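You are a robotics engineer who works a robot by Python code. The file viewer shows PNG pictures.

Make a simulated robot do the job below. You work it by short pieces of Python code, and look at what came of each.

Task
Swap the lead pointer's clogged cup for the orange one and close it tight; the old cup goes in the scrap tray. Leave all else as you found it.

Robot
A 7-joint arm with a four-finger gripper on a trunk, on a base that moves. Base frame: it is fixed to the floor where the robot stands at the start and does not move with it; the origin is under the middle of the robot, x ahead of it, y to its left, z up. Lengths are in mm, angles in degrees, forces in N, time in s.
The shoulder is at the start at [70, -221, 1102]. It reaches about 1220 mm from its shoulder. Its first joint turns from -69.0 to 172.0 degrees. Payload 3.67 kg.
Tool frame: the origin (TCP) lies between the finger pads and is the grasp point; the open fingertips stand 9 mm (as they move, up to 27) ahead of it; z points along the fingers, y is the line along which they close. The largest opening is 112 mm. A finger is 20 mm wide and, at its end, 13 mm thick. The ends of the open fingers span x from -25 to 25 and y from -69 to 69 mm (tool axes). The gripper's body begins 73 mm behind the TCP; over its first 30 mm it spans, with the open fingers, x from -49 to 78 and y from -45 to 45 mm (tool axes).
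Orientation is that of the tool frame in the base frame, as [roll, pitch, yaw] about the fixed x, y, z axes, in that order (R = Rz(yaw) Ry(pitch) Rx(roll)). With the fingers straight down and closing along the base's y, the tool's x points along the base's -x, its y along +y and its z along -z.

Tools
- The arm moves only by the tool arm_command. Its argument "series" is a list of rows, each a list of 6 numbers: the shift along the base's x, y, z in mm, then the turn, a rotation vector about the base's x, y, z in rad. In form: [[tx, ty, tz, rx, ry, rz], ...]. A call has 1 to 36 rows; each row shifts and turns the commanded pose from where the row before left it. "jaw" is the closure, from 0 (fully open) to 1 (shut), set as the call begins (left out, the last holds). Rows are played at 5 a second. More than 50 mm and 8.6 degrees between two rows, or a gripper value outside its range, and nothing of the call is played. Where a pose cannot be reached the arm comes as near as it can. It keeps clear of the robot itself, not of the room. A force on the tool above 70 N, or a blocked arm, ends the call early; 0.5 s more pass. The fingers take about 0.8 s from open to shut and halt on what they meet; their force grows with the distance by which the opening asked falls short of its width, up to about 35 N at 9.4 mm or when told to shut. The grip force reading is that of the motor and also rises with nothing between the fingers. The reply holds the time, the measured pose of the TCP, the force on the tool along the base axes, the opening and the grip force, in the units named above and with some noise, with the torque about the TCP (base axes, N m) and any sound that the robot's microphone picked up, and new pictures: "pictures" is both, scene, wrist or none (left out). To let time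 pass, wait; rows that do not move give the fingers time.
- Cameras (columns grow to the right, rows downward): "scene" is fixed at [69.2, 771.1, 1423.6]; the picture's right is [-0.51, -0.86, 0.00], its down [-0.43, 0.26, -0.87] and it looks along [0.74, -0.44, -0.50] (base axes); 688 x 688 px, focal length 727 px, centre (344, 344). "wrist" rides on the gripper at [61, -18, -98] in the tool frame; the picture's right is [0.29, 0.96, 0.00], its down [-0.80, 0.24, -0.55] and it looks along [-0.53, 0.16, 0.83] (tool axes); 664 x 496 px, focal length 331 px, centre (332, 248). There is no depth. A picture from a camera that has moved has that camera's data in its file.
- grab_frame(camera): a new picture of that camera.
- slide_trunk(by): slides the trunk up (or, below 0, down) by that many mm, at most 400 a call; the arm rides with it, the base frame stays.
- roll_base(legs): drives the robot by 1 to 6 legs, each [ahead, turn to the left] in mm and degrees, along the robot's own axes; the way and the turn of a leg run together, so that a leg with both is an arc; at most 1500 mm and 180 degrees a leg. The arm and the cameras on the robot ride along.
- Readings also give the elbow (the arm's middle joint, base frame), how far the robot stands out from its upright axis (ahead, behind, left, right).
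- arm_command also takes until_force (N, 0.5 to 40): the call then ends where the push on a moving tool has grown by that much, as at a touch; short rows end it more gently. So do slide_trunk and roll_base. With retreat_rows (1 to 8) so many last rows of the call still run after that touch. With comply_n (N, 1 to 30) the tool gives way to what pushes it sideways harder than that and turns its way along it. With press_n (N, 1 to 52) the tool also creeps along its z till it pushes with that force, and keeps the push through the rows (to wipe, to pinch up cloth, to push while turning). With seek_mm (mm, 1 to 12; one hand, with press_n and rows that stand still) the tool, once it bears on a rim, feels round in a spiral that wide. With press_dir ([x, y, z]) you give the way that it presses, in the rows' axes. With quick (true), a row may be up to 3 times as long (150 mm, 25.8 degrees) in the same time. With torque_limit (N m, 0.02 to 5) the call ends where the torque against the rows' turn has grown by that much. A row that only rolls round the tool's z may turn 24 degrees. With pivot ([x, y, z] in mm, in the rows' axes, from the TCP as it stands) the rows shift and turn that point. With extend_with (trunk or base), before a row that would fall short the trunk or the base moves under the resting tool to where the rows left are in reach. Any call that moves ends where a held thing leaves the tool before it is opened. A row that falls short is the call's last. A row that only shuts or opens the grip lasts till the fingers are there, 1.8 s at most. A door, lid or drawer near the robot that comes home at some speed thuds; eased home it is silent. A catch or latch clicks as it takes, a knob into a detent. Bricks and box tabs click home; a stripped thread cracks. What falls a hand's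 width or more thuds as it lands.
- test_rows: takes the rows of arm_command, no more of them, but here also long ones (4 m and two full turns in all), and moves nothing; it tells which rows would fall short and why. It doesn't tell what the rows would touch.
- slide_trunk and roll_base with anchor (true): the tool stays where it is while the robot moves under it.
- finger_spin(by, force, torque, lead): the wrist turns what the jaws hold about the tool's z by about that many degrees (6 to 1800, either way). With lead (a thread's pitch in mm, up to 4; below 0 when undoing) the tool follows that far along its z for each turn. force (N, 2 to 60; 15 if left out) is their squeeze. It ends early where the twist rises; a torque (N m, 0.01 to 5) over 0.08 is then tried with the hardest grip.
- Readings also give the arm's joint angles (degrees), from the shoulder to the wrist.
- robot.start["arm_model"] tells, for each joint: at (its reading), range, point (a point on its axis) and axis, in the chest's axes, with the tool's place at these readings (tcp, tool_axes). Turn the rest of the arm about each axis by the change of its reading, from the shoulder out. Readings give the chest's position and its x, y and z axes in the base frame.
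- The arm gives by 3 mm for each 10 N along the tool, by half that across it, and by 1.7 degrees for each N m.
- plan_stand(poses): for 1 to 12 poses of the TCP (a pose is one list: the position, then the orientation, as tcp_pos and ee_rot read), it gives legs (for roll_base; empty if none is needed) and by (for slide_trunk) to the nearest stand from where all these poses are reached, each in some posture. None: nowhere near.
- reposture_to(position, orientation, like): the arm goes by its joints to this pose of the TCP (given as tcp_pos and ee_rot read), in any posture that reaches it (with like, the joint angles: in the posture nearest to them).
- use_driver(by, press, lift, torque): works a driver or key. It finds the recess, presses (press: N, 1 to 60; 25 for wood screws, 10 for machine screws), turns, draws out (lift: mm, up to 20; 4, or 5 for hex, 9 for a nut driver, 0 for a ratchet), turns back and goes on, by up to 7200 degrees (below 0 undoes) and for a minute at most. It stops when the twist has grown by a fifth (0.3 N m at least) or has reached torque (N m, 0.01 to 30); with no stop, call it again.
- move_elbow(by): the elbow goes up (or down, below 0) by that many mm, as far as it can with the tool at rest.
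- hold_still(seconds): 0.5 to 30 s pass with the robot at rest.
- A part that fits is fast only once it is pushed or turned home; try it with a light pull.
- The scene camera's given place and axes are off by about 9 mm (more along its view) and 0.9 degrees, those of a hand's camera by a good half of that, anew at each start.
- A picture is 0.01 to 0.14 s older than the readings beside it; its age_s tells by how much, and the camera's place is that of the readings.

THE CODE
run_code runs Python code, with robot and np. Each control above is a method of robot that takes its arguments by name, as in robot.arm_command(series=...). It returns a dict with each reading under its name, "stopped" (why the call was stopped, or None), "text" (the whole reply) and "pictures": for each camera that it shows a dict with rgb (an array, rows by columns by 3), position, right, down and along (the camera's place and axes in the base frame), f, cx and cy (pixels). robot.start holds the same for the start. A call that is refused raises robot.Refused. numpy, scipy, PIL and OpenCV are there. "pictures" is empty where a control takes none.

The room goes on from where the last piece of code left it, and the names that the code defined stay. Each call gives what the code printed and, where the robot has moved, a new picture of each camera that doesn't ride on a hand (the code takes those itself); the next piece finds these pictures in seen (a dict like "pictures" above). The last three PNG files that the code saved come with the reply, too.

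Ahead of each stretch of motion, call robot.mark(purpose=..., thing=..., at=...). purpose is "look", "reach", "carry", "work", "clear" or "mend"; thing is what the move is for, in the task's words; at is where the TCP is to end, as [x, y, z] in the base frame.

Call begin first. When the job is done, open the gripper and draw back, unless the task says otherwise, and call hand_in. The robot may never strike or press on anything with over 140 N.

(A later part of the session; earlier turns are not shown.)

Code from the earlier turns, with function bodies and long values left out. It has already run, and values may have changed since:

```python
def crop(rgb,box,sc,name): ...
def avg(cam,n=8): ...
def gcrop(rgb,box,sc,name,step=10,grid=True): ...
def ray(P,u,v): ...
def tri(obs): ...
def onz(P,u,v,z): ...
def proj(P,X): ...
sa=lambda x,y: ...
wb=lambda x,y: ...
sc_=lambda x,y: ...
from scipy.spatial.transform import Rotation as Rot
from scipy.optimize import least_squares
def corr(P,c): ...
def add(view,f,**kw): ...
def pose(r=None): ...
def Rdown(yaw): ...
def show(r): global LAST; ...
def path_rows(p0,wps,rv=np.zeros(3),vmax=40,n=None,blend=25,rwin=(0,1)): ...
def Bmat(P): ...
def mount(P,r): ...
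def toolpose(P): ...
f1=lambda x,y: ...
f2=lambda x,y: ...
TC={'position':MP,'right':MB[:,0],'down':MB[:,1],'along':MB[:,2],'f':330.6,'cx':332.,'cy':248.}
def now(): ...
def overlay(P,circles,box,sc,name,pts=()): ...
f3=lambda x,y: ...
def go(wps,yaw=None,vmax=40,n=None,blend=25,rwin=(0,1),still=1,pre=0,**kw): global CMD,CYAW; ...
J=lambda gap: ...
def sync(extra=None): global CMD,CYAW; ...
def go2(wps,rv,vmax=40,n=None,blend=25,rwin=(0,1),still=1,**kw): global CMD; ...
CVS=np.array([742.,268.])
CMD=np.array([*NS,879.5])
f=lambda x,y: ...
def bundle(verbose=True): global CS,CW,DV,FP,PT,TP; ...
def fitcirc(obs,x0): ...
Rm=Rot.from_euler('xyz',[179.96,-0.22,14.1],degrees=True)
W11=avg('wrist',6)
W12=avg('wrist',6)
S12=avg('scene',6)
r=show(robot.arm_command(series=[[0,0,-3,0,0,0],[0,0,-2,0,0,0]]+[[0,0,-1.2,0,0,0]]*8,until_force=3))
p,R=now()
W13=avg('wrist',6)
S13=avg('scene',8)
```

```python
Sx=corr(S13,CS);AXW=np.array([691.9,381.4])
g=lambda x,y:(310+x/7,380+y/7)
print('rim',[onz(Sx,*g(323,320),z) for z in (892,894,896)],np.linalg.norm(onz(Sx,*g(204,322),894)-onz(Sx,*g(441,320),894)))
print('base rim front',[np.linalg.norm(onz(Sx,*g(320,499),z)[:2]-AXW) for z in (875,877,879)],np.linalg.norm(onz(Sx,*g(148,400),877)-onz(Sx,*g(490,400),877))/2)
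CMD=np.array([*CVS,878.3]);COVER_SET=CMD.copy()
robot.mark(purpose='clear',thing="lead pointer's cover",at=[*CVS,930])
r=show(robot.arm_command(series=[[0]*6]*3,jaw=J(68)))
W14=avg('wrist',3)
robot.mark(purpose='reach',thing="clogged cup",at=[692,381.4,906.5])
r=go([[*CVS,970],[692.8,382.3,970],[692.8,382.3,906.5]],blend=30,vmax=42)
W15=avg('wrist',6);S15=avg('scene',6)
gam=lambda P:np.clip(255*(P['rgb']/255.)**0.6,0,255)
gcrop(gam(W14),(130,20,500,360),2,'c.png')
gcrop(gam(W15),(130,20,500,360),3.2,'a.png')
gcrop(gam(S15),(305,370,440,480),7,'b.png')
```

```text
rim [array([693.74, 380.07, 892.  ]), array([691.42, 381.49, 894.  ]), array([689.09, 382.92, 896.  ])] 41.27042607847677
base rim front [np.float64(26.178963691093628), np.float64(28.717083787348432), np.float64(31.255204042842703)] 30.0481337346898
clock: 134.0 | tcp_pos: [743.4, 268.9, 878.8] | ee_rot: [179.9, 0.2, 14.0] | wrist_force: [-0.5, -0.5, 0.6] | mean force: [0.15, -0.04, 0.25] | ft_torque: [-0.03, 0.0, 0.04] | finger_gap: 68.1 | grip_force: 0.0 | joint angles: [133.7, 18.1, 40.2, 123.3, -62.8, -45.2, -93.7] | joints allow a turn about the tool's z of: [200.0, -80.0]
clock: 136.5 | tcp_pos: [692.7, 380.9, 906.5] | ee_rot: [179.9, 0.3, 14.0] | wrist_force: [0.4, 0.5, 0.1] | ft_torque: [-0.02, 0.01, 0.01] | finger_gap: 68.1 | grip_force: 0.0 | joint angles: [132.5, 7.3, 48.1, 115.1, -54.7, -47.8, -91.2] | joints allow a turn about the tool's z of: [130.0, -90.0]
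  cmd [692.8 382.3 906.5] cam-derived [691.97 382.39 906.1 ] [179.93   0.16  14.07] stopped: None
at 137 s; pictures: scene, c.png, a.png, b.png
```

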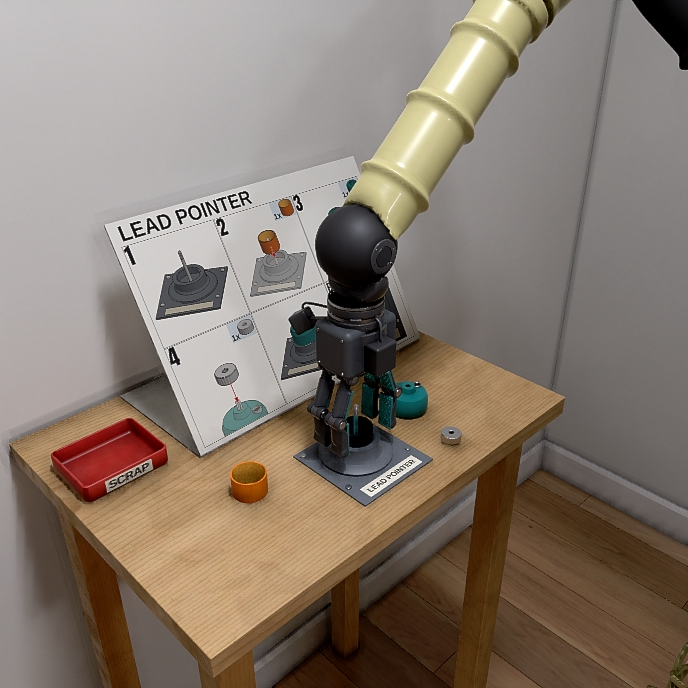

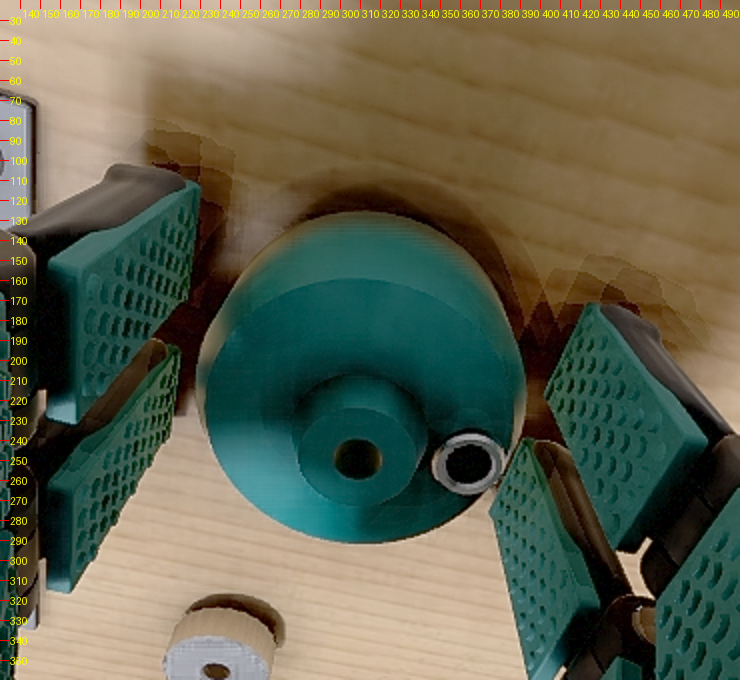

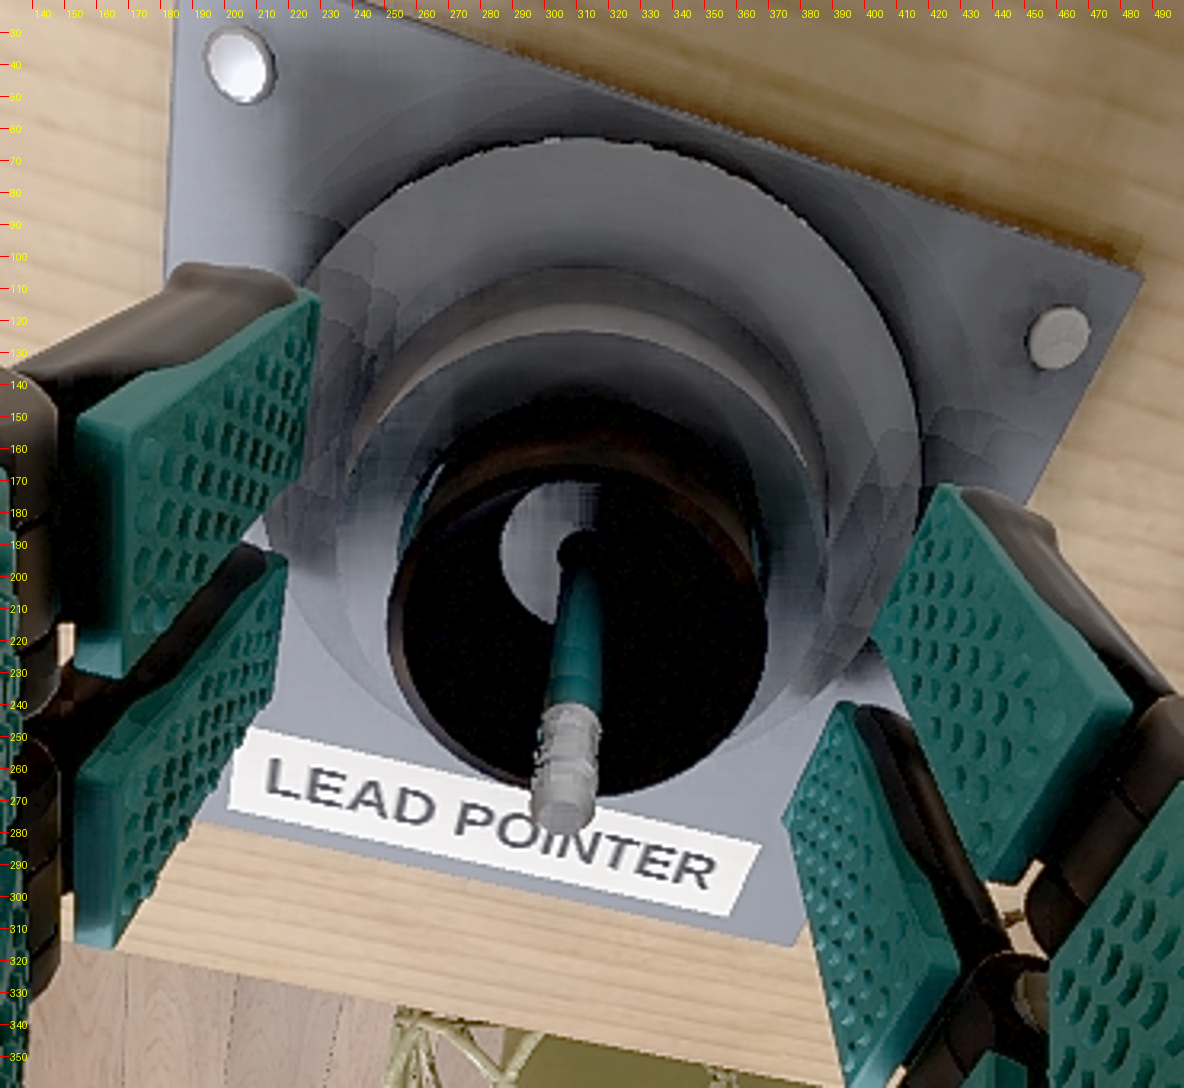

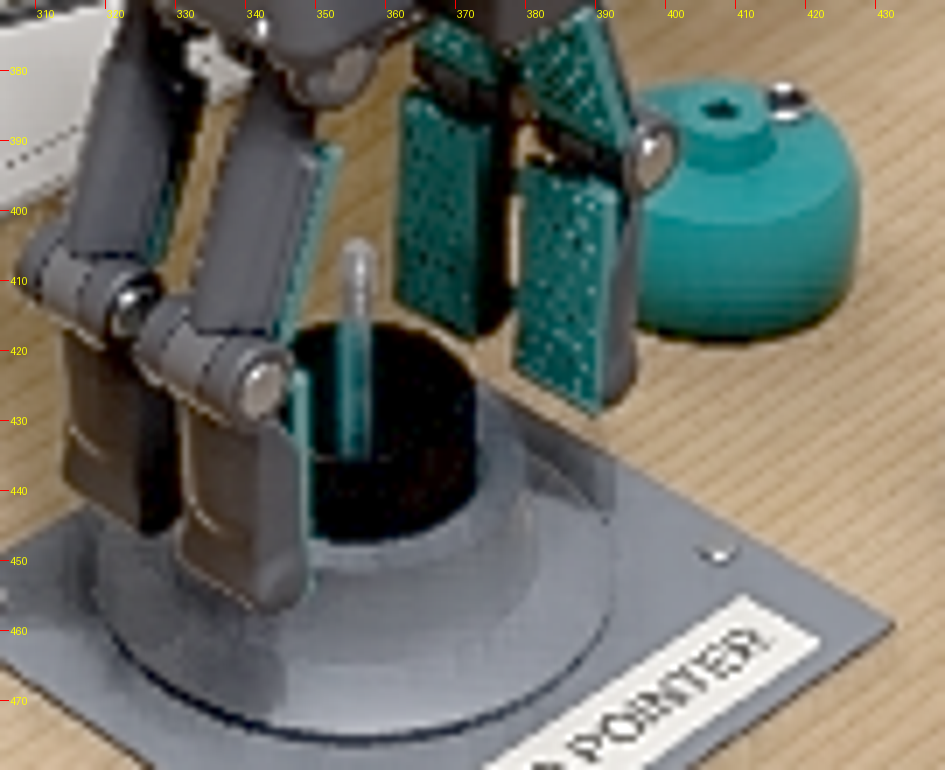

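```python
PT['tip']=np.array([691.95,381.44,923.05])
fb=lambda x,y:(130+x/3.2,20+y/3.2)
def pnp(P,obs,f=fb):
    def res(x):
        C=corr(corr(P,x),CW);r=[]
        for k,a in obs.items(): r+=list((proj(C,PT[k])-f(*a))/0.35)
        return r+list(x/np.array([1.2,1.2,1.2,.07,.07,.07]))
    o=least_squares(res,np.zeros(6));p,R=toolpose(corr(P,o.x));e=Rot.from_matrix(R).as_euler('xyz',degrees=True)
    print('tool',p,e,'maxres',np.abs(o.fun[:-6]).max()*.35)
    return p,R,corr(corr(P,o.x),CW)
p11,R11,C11=pnp(W11,dict(s4=(252,61),s3=(1059,329),c3=(1144,269),l2=(731,912),tip=(570,796)))
p12,R12,C12=pnp(W12,dict(s4=(380,59),s3=(946,250),c3=(1005,206)))
p15,R15,C15=pnp(W15,dict(s4=(240,64),s3=(1059,337),c3=(1144,274),c2=(793,946),l2=(729,917),l3=(762,845),l1=(227,808),tip=(561,806)))
for z in (892,894,896): print(fitcirc([(C15,[fb(388,625),fb(768,630),fb(575,464),fb(620,795),fb(450,750),fb(725,745),fb(440,510),fb(715,515)]),(Sx,[g(204,322),g(441,320),g(280,257),g(370,259),g(270,384),g(370,385)])],[692,381,z,21]))
```

```text
tool [691.93 381.51 907.04] [180.    -0.2   13.95] maxres 0.8749276688257055
tool [692.14 383.3  973.38] [-179.98   -0.12   14.02] maxres 0.6841751340786857
tool [692.65 381.08 905.61] [-180.      0.01   14.01] maxres 1.0579344385542413
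(array([691.9 , 381.13, 893.52,  20.82]), np.float64(0.6899565017409657))
(array([691.9 , 381.13, 893.52,  20.82]), np.float64(0.6899565126749501))
(array([691.9 , 381.13, 893.52,  20.82]), np.float64(0.6899565331530759))
at 137 s; pictures: none, as the robot has not moved
```

```python
Rm=Rot.from_euler('xyz',[179.97,0.13,14.0],degrees=True)
r=go2([CMD+[-0.7,0.2,0.7]],(Rdown(14)*Rm.inv()).as_rotvec(),n=2,still=4,jaw=J(34))
W16=avg('wrist',6);CUP_CMD=CMD.copy()
gcrop(gam(W16),(130,20,500,360),3.2,'c.png')
if np.linalg.norm(r['wrist_force'])<5 and 37<r['finger_gap']<43:
    robot.mark(purpose='carry',thing="clogged cup",at=[826,655,893])
    r=go([CMD+[0,0,70]],vmax=12,until_force=10)
    W17=avg('wrist',6);S17=avg('scene',6)
    gcrop(gam(W17),(130,20,500,360),3.2,'a.png')
    gcrop(gam(S17),(295,330,420,480),7,'b.png')
```

```text
clock: 137.8 | tcp_pos: [691.8, 381.6, 905.5] | ee_rot: [179.9, 0.2, 14.0] | wrist_force: [0.1, -0.8, -0.2] | mean force: [-0.32, 0.16, 0.09] | ft_torque: [0.0, -0.02, 0.01] | finger_gap: 39.1 | grip_force: 15.6 | joint angles: [132.6, 7.3, 48.2, 115.1, -54.7, -47.9, -91.2] | joints allow a turn about the tool's z of: [130.0, -90.0]
  cmd [692.1 382.5 907.2] cam-derived [691.25 382.15 906.59] [179.93   0.15  14.02] stopped: None
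clock: 141.3 | tcp_pos: [692.5, 383.0, 979.0] | ee_rot: [179.9, -0.1, 14.1] | wrist_force: [-0.2, -0.3, -0.5] | ft_torque: [-0.05, -0.02, 0.0] | finger_gap: 39.1 | grip_force: 15.4 | joint angles: [136.4, 10.4, 52.2, 114.0, -50.3, -54.4, -94.0] | joints allow a turn about the tool's z of: [150.0, -90.0]
  cmd [692.1 382.5 977.2] cam-derived [691.23 384.01 978.17] [-179.86    0.01   14.07] stopped: None
at 141 s; pictures: scene, c.png, a.png, b.png
```

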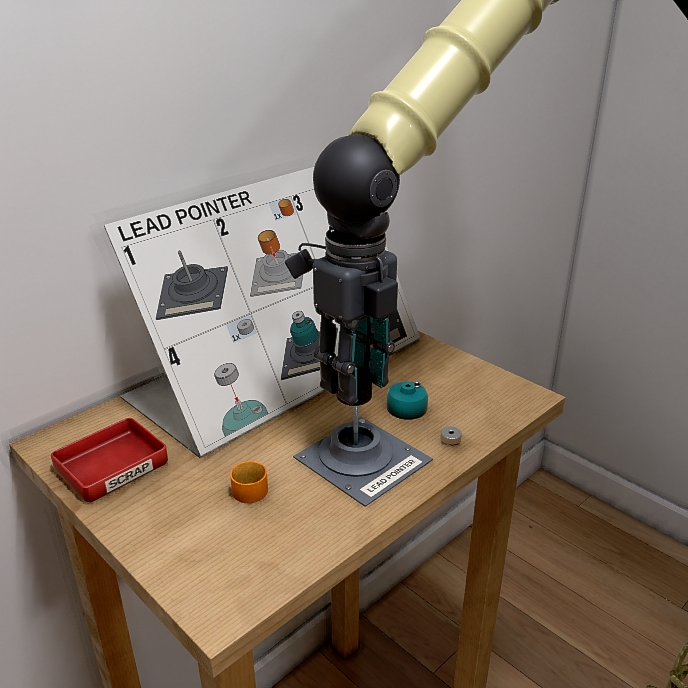

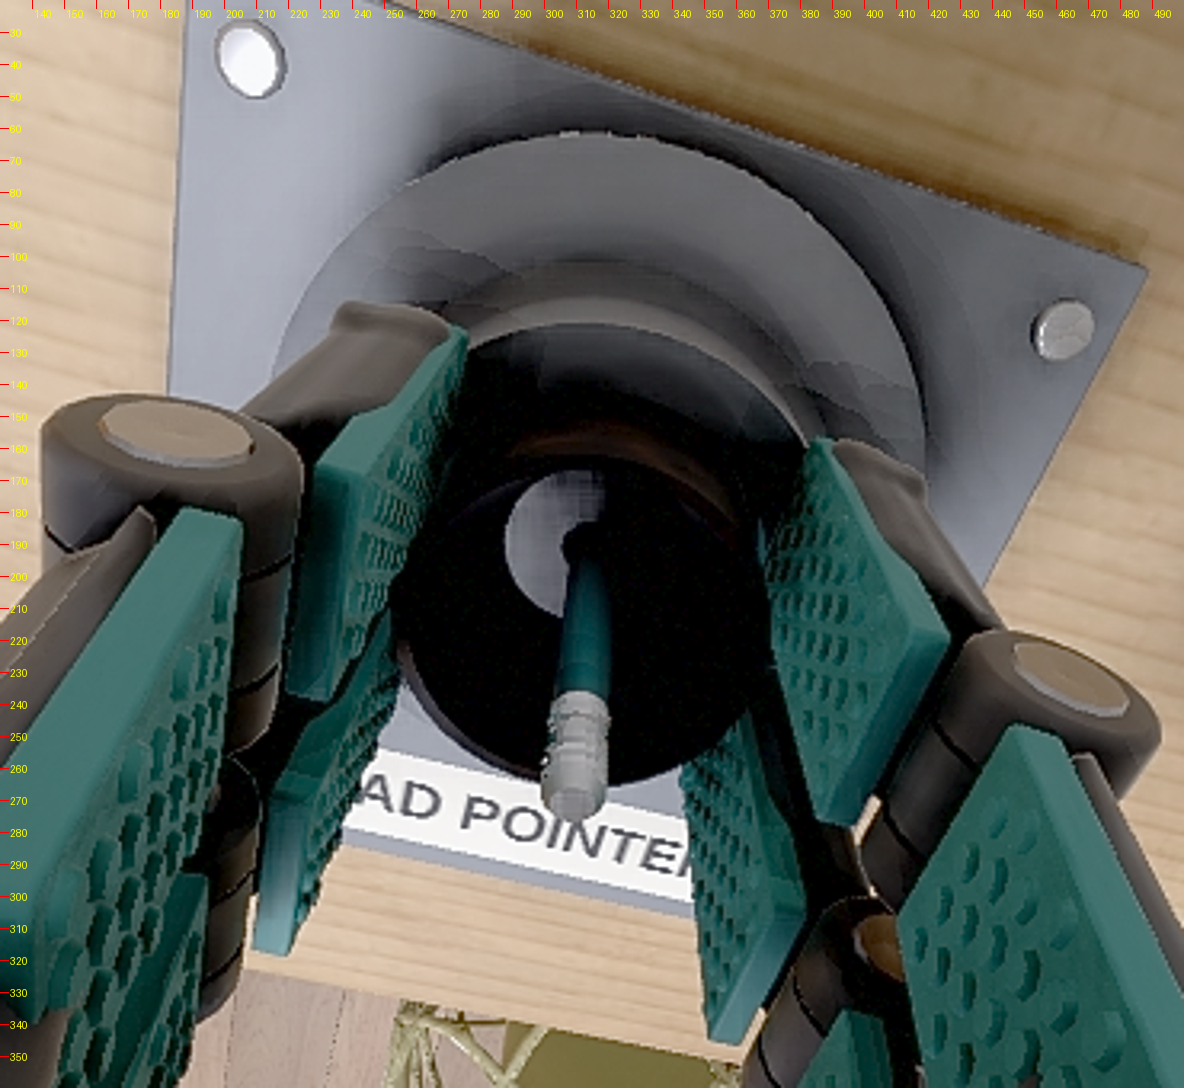

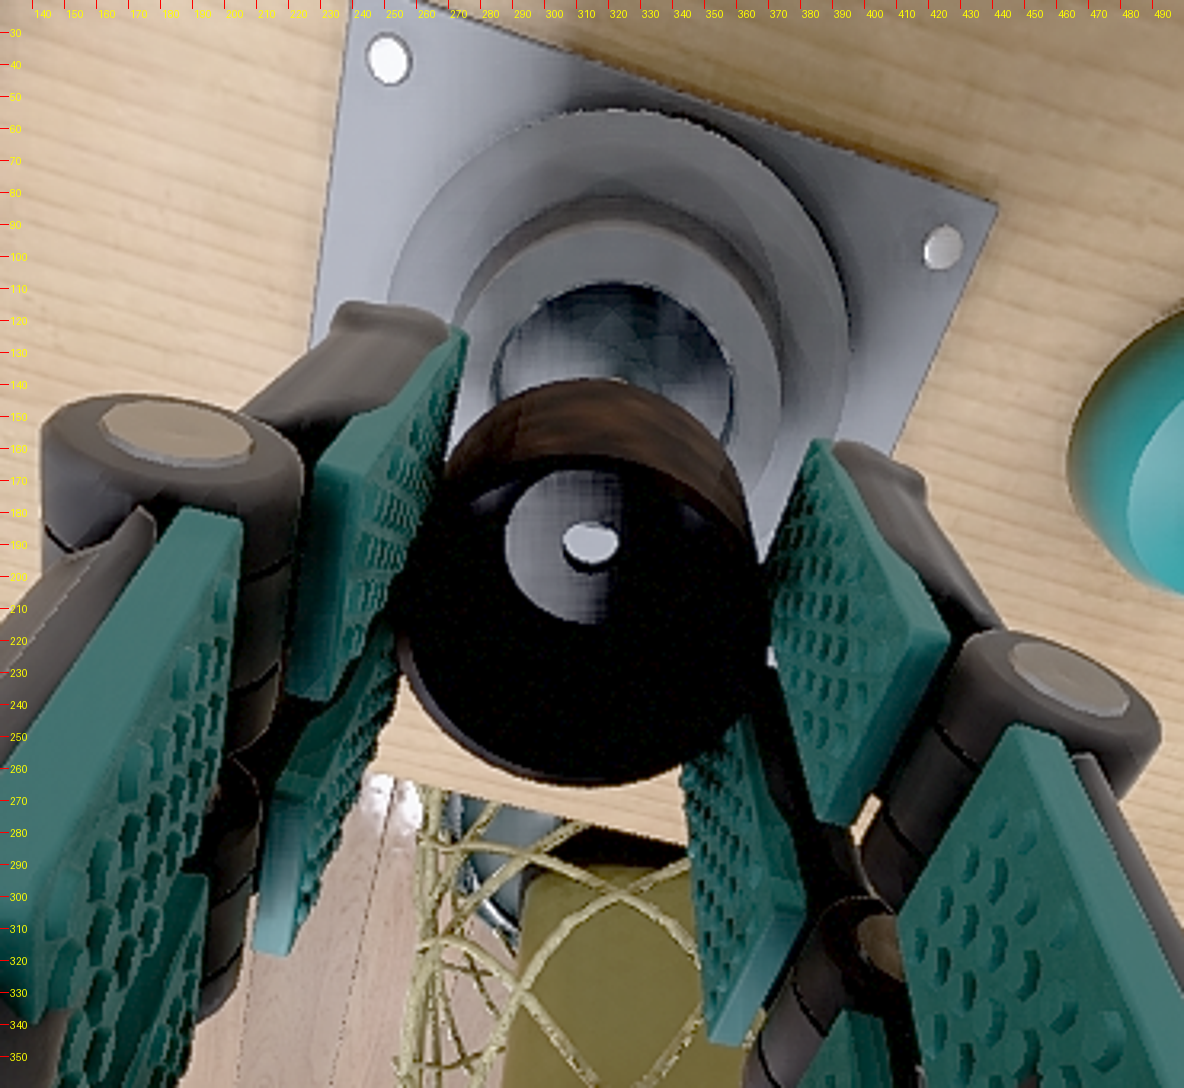

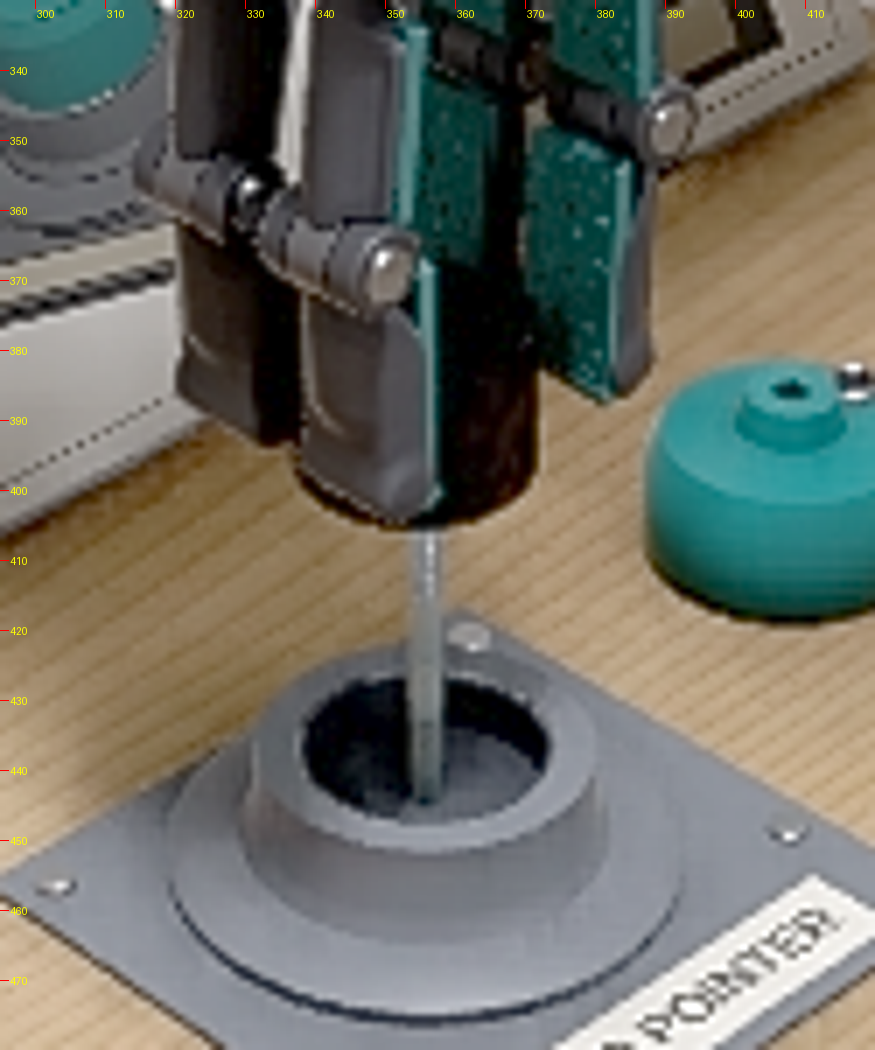

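```python
D=np.array([np.cos(np.radians(14.1)),np.sin(np.radians(14.1)),0]);U=np.array([-D[1],D[0],0])
du=lambda X:np.array([X[:3]@D,X[:3]@U,X[2]])
xy=lambda d,u:(d*D+u*U)[:2]
Sx=corr(S17,CS)
t1=lambda x,y:(260+x/7,200+y/7)
for a,b in [((55,245),(497,1150)),((447,62),(66,1005)),((632,203),(235,757)),((228,418),(684,935))]:
    X,e=tri([(Sx,*sc_(*a)),(DV['W1'],*t1(*b))]);print('tray',X,du(X),np.round(e,1))
print('table back L',du(onz(Sx,10,446,849.5)),'back R',du(onz(Sx,424,334,849.5)),'wall floor',du(onz(Sx,300,660,0)),du(onz(Sx,545,470,0)),'board bottom',du(PT['bL']))
o,d=ray(Sx,105,224);X=o+d*(du(PT['bL'])[1]-o@U)/(d@U);print('board top',du(X))
# camera body extent seen in the scene picture
p,R=now()
for a in [(285,262),(297,281),(300,243)]:
    o,d=ray(Sx,*a);X=o+d*((p@U+18)-o@U)/(d@U);print('cam body',R.inv().apply(X-p))
print('orange',PT['cup'],du(PT['cup']))
```

```text
tray [850.17 712.05 873.81] [998.02 483.49 873.81] [0.2 0.2]
tray [877.39 609.57 873.11] [999.46 377.46 873.11] [0.6 0.6]
tray [791.53 588.46 877.04] [911.04 377.91 877.04] [0.5 0.5]
tray [768.19 691.45 874.32] [913.5  483.48 874.32] [1.5 1.5]
table back L [1082.96  503.1   849.5 ] back R [904.89 -97.53 849.5 ] wall floor [1084.64   45.19    0.  ] [1059.81 -917.12    0.  ] board bottom [892.45 345.02 852.58]
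board top [1043.32  345.02 1115.72]
cam body [  97.09  -18.31 -107.9 ]
cam body [ 76.96 -18.26 -90.51]
cam body [  69.54  -18.37 -139.23]
orange [695.04 523.31 877.09] [801.58 338.22 877.09]
at 141 s; pictures: none, as the robot has not moved
```

```python
TR=xy(946,432);print(TR)
wps=[[*xy(835,415),977],[*TR,955],[*TR,901]]
print(robot.test_rows(series=path_rows(CMD,wps,vmax=42,blend=50))['text'])
robot.mark(purpose='carry',thing="clogged cup",at=[*TR,893])
r=go(wps,blend=50,vmax=42,still=0)
if r['stopped'] is None:
    r=show(robot.arm_command(series=[[0,0,-3,0,0,0],[0,0,-2,0,0,0]]+[[0,0,-1.2,0,0,0]]*9,until_force=2.5))
p,R=now();print(p,R.as_euler('xyz',degrees=True),r['stopped'])
W18=avg('wrist',4);S18=avg('scene',4)
gcrop(gam(W18),(0,0,664,496),1.7,'a.png',step=50)
gcrop(gam(S18),(30,370,290,520),4.5,'b.png')
```

```text
[812.26 649.44]
every row is in reach
clock: 144.4 | tcp_pos: [814.4, 649.6, 901.3] | ee_rot: [-180.0, -0.1, 14.1] | wrist_force: [0.7, 0.5, -0.2] | ft_torque: [0.04, 0.02, 0.01] | finger_gap: 39.1 | grip_force: 15.7 | joint angles: [113.8, -11.8, 52.3, 63.4, -46.9, -67.4, -110.5] | joints allow a turn about the tool's z of: [120.0, -70.0]
  cmd [812.26 649.44 901.  ] cam-derived [812.11 649.2  901.44] [-179.96   -0.05   14.14] stopped: None
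clock: 146.1 | tcp_pos: [811.7, 650.5, 894.1] | ee_rot: [179.9, -0.1, 14.1] | wrist_force: [-0.6, 0.1, 0.5] | ft_torque: [-0.04, 0.02, 0.01] | finger_gap: 39.1 | grip_force: 15.4 | joint angles: [113.4, -11.9, 51.9, 63.5, -46.9, -67.0, -110.4] | joints allow a turn about the tool's z of: [120.0, -70.0] | stopped in row 6: the force on the tool changed by as much as was asked; the commanded pose now lies on the row's line, as far along as the tool got
[811.77 649.02 894.39] [-179.88   -0.07   14.06] stopped in row 6: the force on the tool changed by as much as was asked; the commanded pose now lies on the row's line, as far along as the tool got
at 146 s; pictures: scene, a.png, b.png
```

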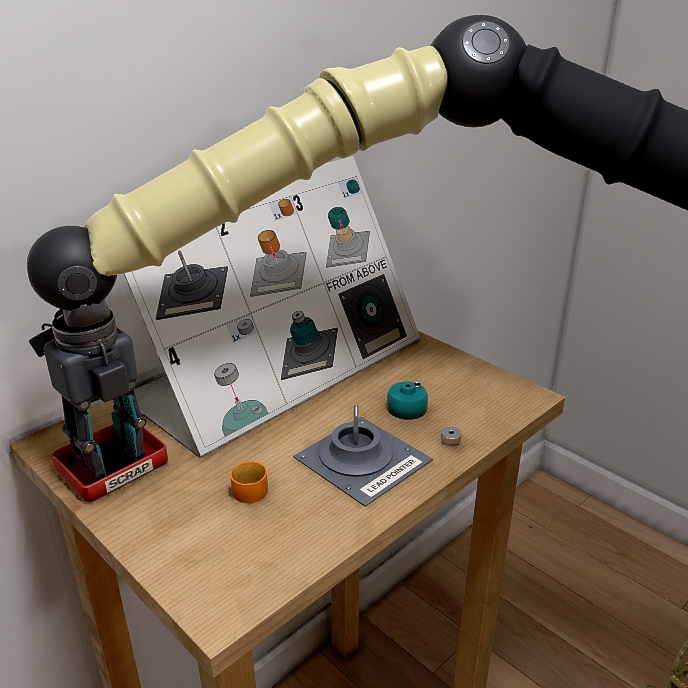

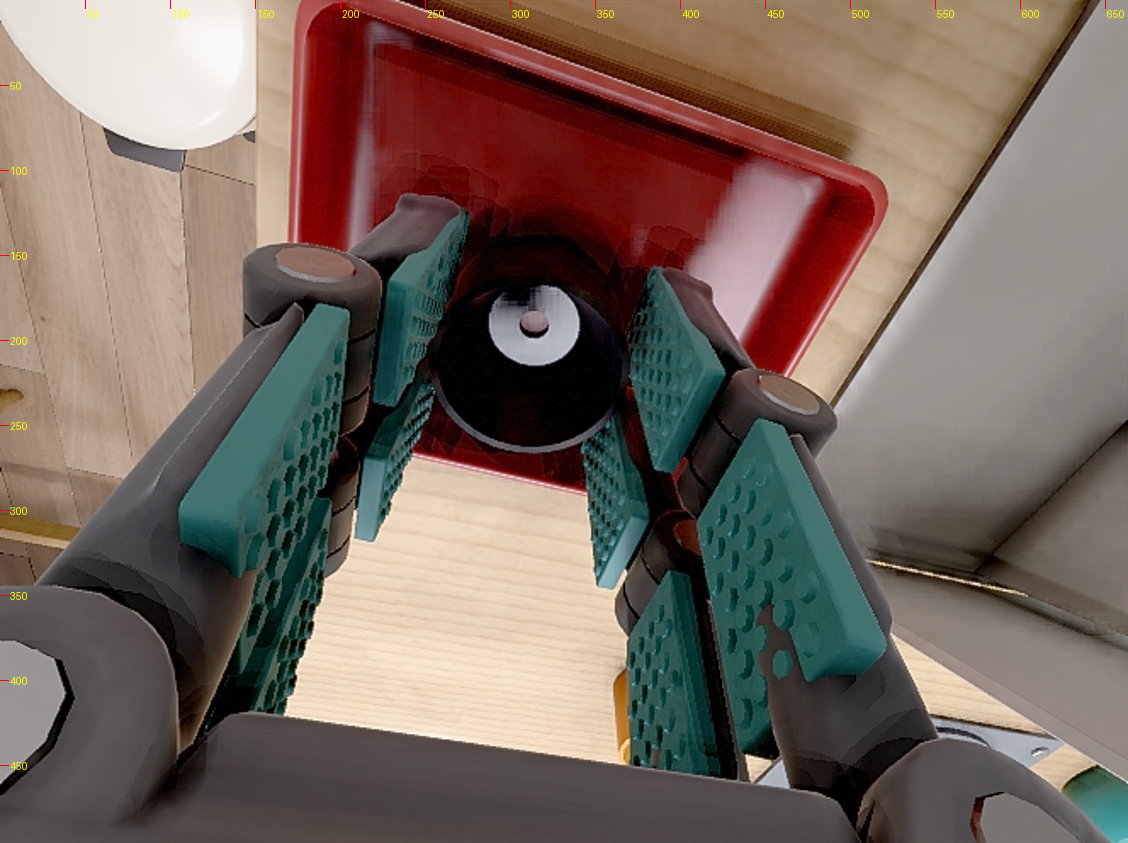

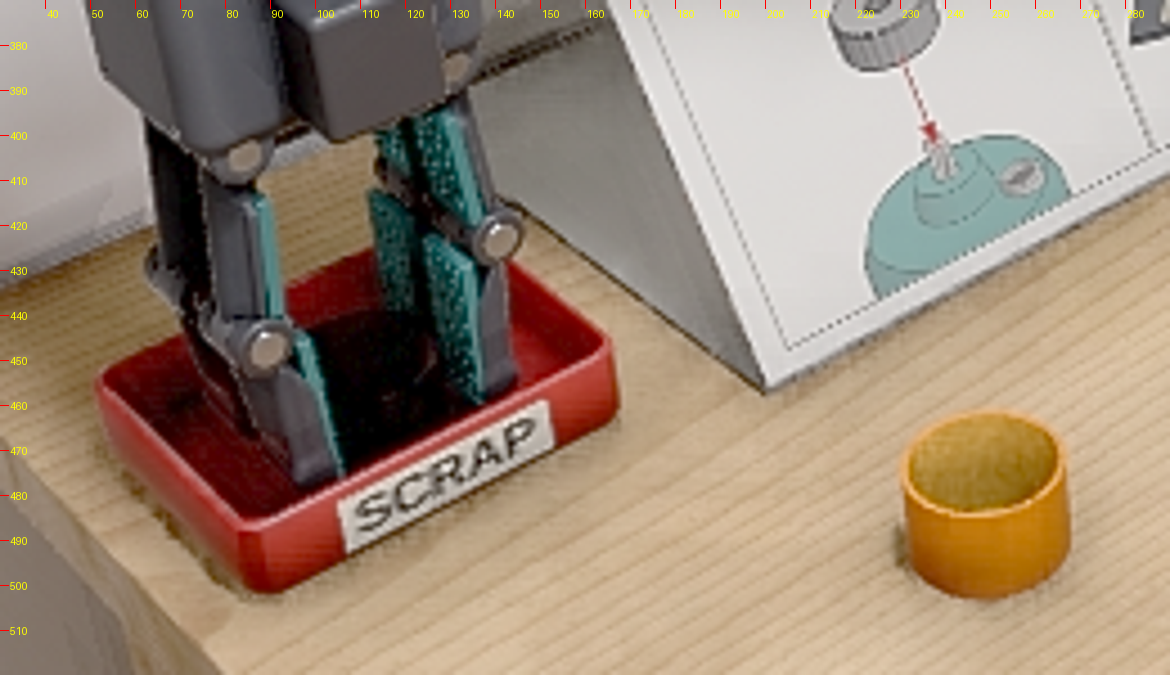

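```python
CMD=np.array([*TR,893.6])
robot.mark(purpose='clear',thing="clogged cup",at=[*TR,940])
r=show(robot.arm_command(series=[[0]*6]*3,jaw=J(58)))
OC=np.array([695.3,524.0])
robot.mark(purpose='reach',thing="orange cup",at=[*OC,890.5])
r=go([[*TR,945],[*xy(850,410),945],[*OC,940],[*OC,890.5]],blend=30,vmax=42)
W19=avg('wrist',6);S19=avg('scene',6)
gcrop(W19['rgb'],(130,20,500,360),3.2,'a.png')
gcrop(gam(S19),(30,370,320,520),4,'b.png')
```

```text
clock: 147.1 | tcp_pos: [811.9, 650.5, 893.8] | ee_rot: [179.9, 0.0, 14.1] | wrist_force: [0.5, -0.3, 0.7] | mean force: [-0.23, 0.37, -0.15] | ft_torque: [0.03, 0.03, 0.01] | finger_gap: 57.8 | grip_force: 0.1 | joint angles: [113.4, -11.9, 51.9, 63.4, -46.9, -67.0, -110.4] | joints allow a turn about the tool's z of: [120.0, -70.0]
clock: 149.4 | tcp_pos: [694.0, 526.6, 901.5] | ee_rot: [-178.4, -0.4, 13.9] | wrist_force: [0.0, 3.9, 21.5] | ft_torque: [0.82, 0.1, -0.02] | finger_gap: 59.6 | grip_force: 5.6 | joint angles: [126.1, -3.9, 51.7, 96.5, -49.6, -51.8, -94.8] | joints allow a turn about the tool's z of: [90.0, -90.0]
  cmd [695.3 524.  890.5] cam-derived [693.96 526.   900.06] [-178.36   -0.44   14.1 ] stopped: None
at 149 s; pictures: scene, a.png, b.png
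```

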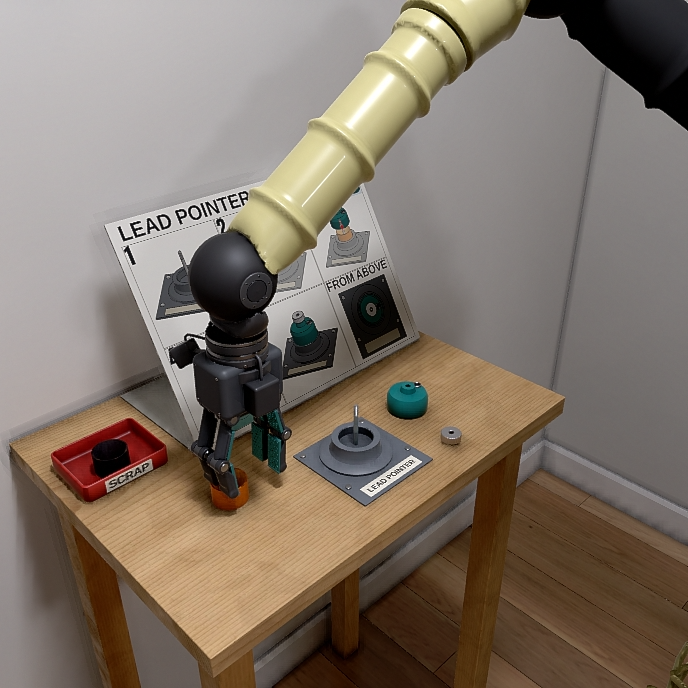

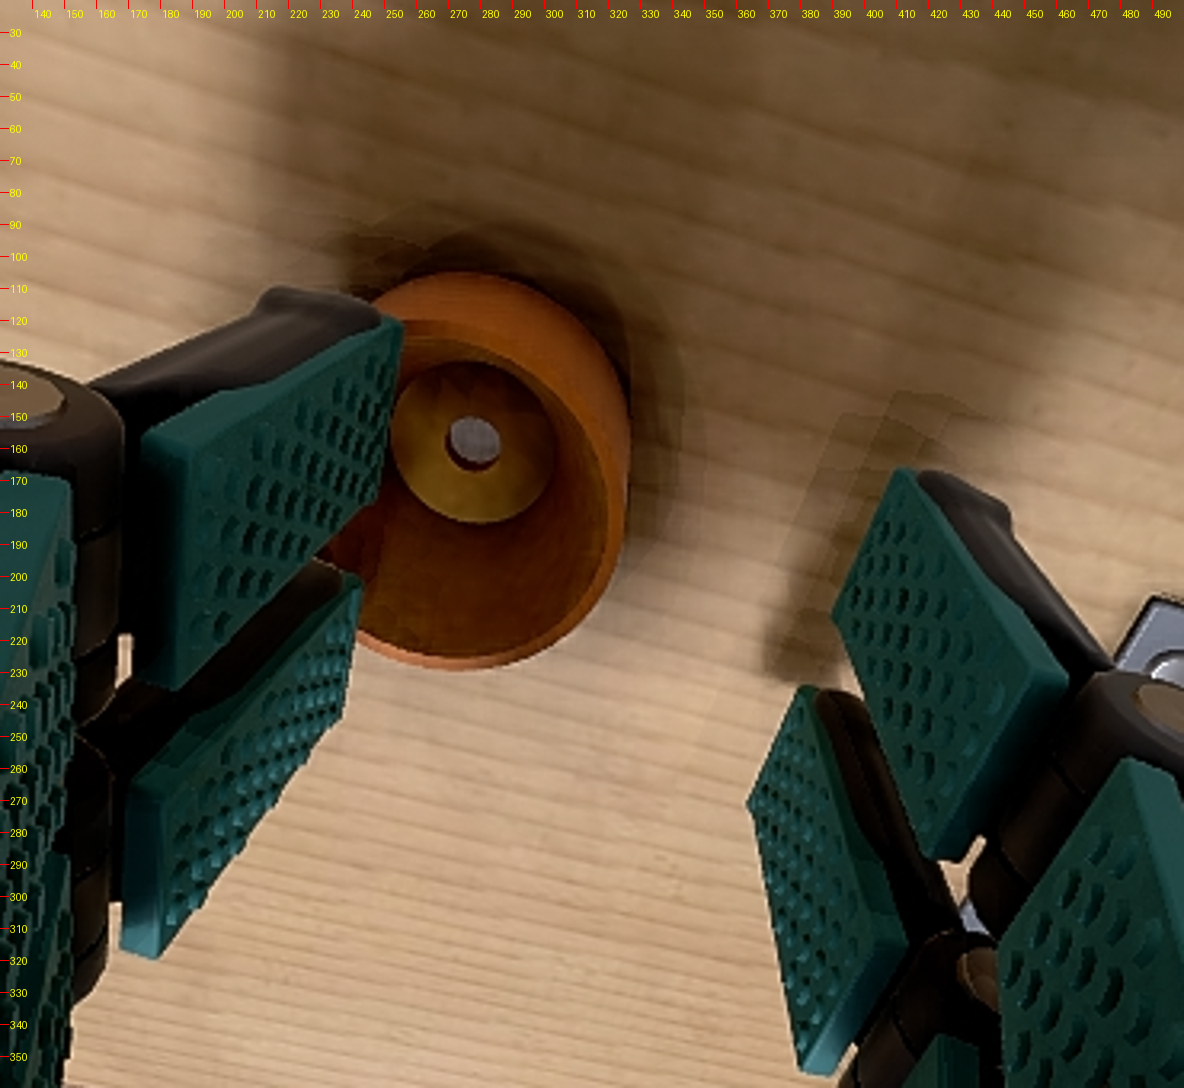

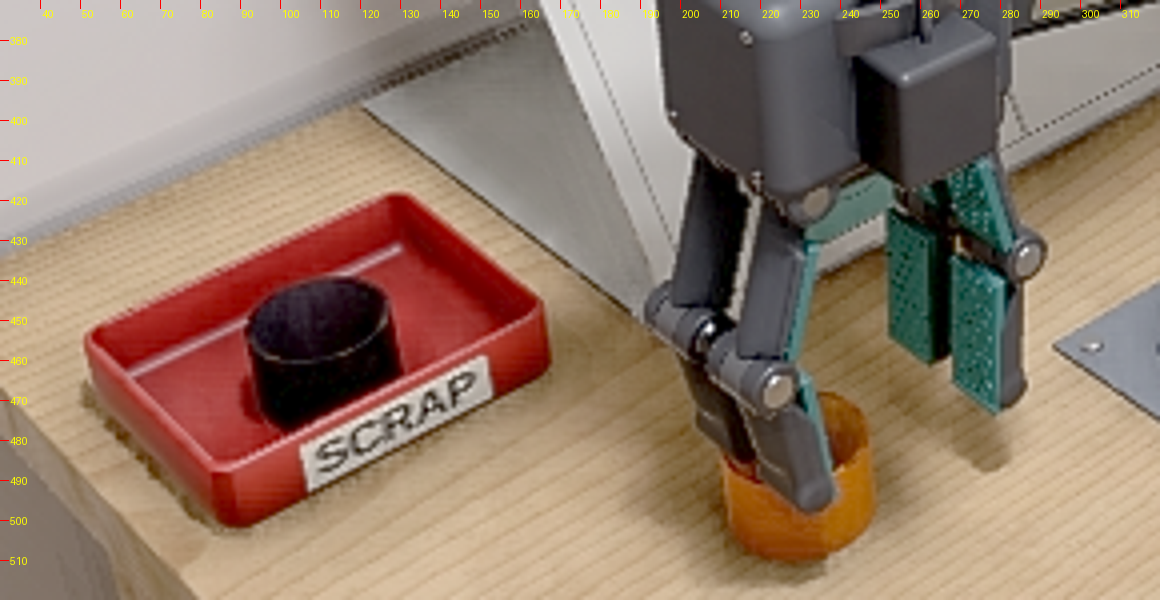

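```python
robot.mark(purpose='mend',thing="orange cup",at=[*OC,922])
r=go([[*OC,922]],vmax=10,still=2)
W20=avg('wrist',6);S20=avg('scene',6)
gcrop(W20['rgb'],(130,20,500,360),3.2,'a.png')
gcrop(gam(S20),(170,400,320,530),7,'b.png')
```

```text
clock: 151.1 | tcp_pos: [695.9, 525.5, 922.2] | ee_rot: [-180.0, 0.0, 14.1] | wrist_force: [0.1, -0.6, -0.3] | mean force: [-0.13, -0.15, -0.09] | ft_torque: [0.03, 0.01, 0.0] | finger_gap: 57.4 | grip_force: 0.1 | joint angles: [127.4, -3.6, 52.6, 95.9, -47.9, -55.0, -95.9] | joints allow a turn about the tool's z of: [90.0, -90.0]
  cmd [695.3 524.  922. ] cam-derived [694.95 525.76 922.22] [-179.89   -0.04   14.1 ] stopped: None
at 151 s; pictures: scene, a.png, b.png
```

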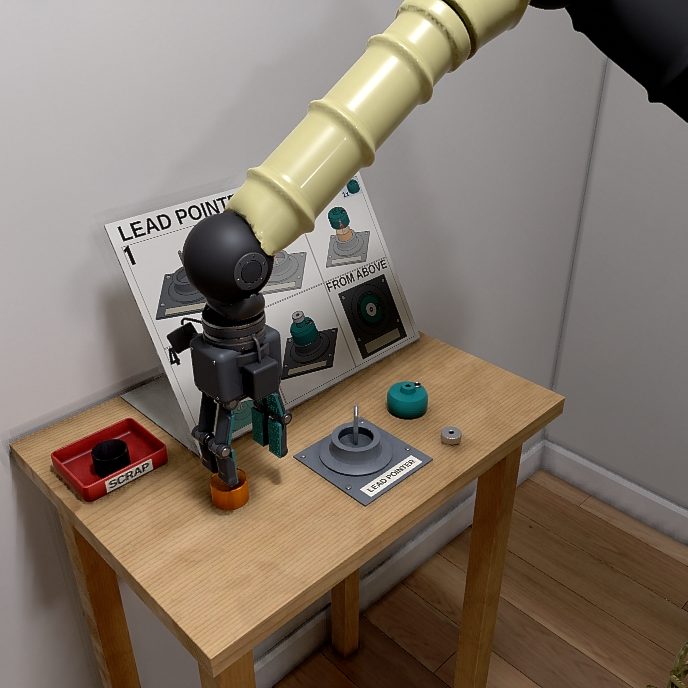

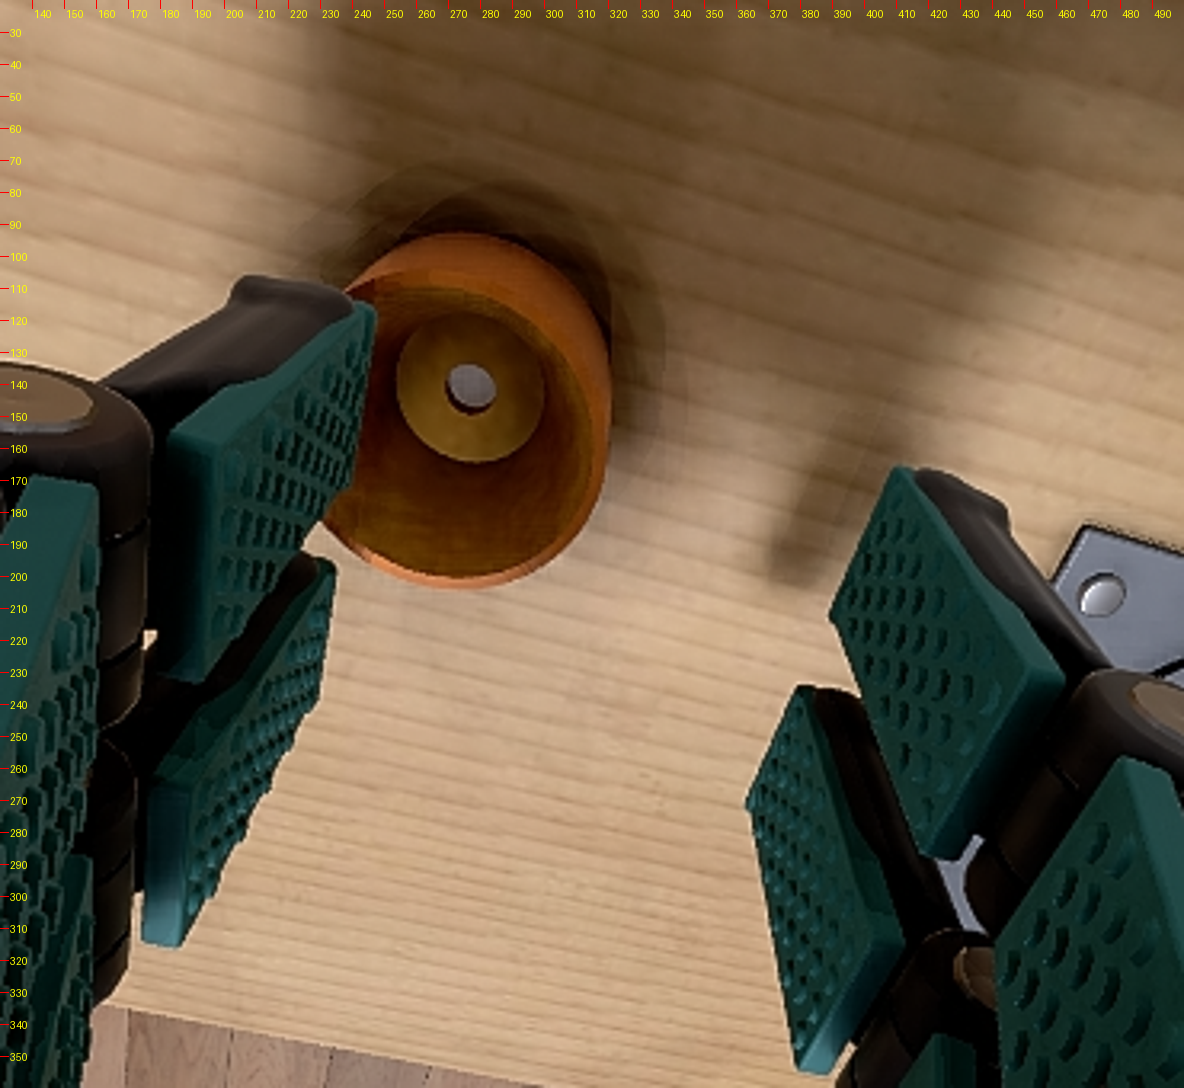

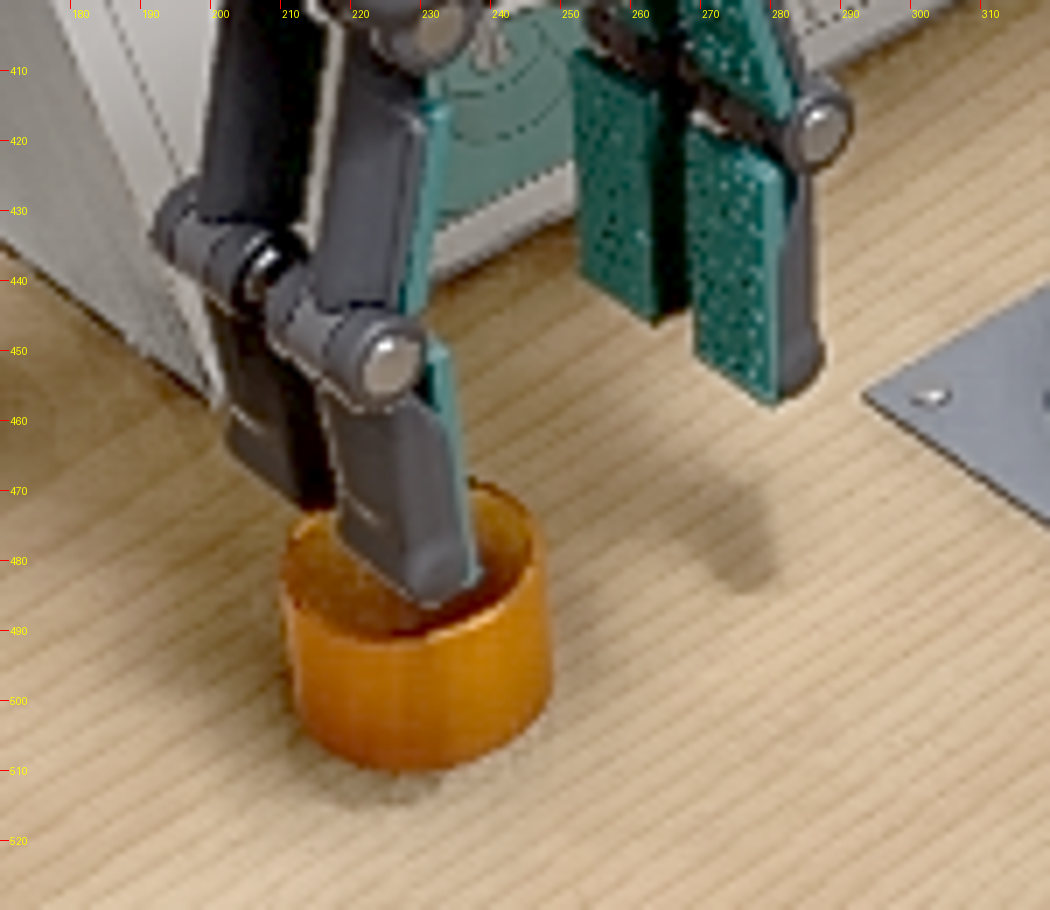

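```python
Sx=corr(S20,CS);C20=corr(W20,CW);g2=lambda x,y:(170+x/7,400+y/7)
pw=[fb(611,420),fb(465,589),fb(380,570),fb(575,532),fb(440,269),fb(560,315),fb(325,522)]
ps=[g2(281,573),g2(546,545),g2(410,641),g2(500,488),g2(305,515),g2(500,612)]
print(fitcirc([(C20,pw),(Sx,ps)],[695,548,877,21]))
print(fitcirc([(C20,pw)],[695,548,877,21]))
print('hole',onz(C20,*fb(471,389),851.5))
T=corr(TC,CW)
print('old cup in tool',fitcirc([(T,[fb(388,615),fb(590,786),fb(680,768),fb(440,722),fb(585,456),fb(690,480),fb(480,480)])],[0,0,12.9,20.8]))
print('old hole',onz(T,*fb(590,547),38.5))
```

```text
(array([695.73, 547.54, 877.79,  21.13]), np.float64(0.8690705665436802))
(array([ 746.98,  549.53, 1013.25,    0.  ]), np.float64(1.4345400779632408e-06))
hole [694.8  547.79 851.5 ]
old cup in tool (array([ 56.32, -10.56, -90.97,   0.  ]), np.float64(1.4296800511067802e-07))
old hole [-0.42  0.02 38.5 ]
at 151 s; pictures: none, as the robot has not moved
```

```python
OC=CMD[:2]+[0.6,22.3]
robot.mark(purpose='mend',thing="orange cup",at=[*OC,890.5])
r=go([[*OC,918],[*OC,890.3]],vmax=8,blend=8,until_force=4)
W21=avg('wrist',6);S21=avg('scene',6)
gcrop(W21['rgb'],(130,20,500,360),3.2,'a.png')
gcrop(gam(S21),(170,400,320,530),7,'b.png')
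```

```text
clock: 153.8 | tcp_pos: [694.5, 546.0, 892.5] | ee_rot: [179.9, -0.1, 14.1] | wrist_force: [0.6, 0.2, 0.3] | ft_torque: [-0.03, 0.0, 0.02] | finger_gap: 57.4 | grip_force: 0.1 | joint angles: [124.8, -6.5, 51.5, 92.8, -48.3, -53.9, -95.9] | joints allow a turn about the tool's z of: [80.0, -90.0]
  cmd [695.9 546.3 890.3] cam-derived [693.92 547.24 890.68] [-179.93   -0.09   14.07] stopped: None
at 154 s; pictures: scene, a.png, b.png
```

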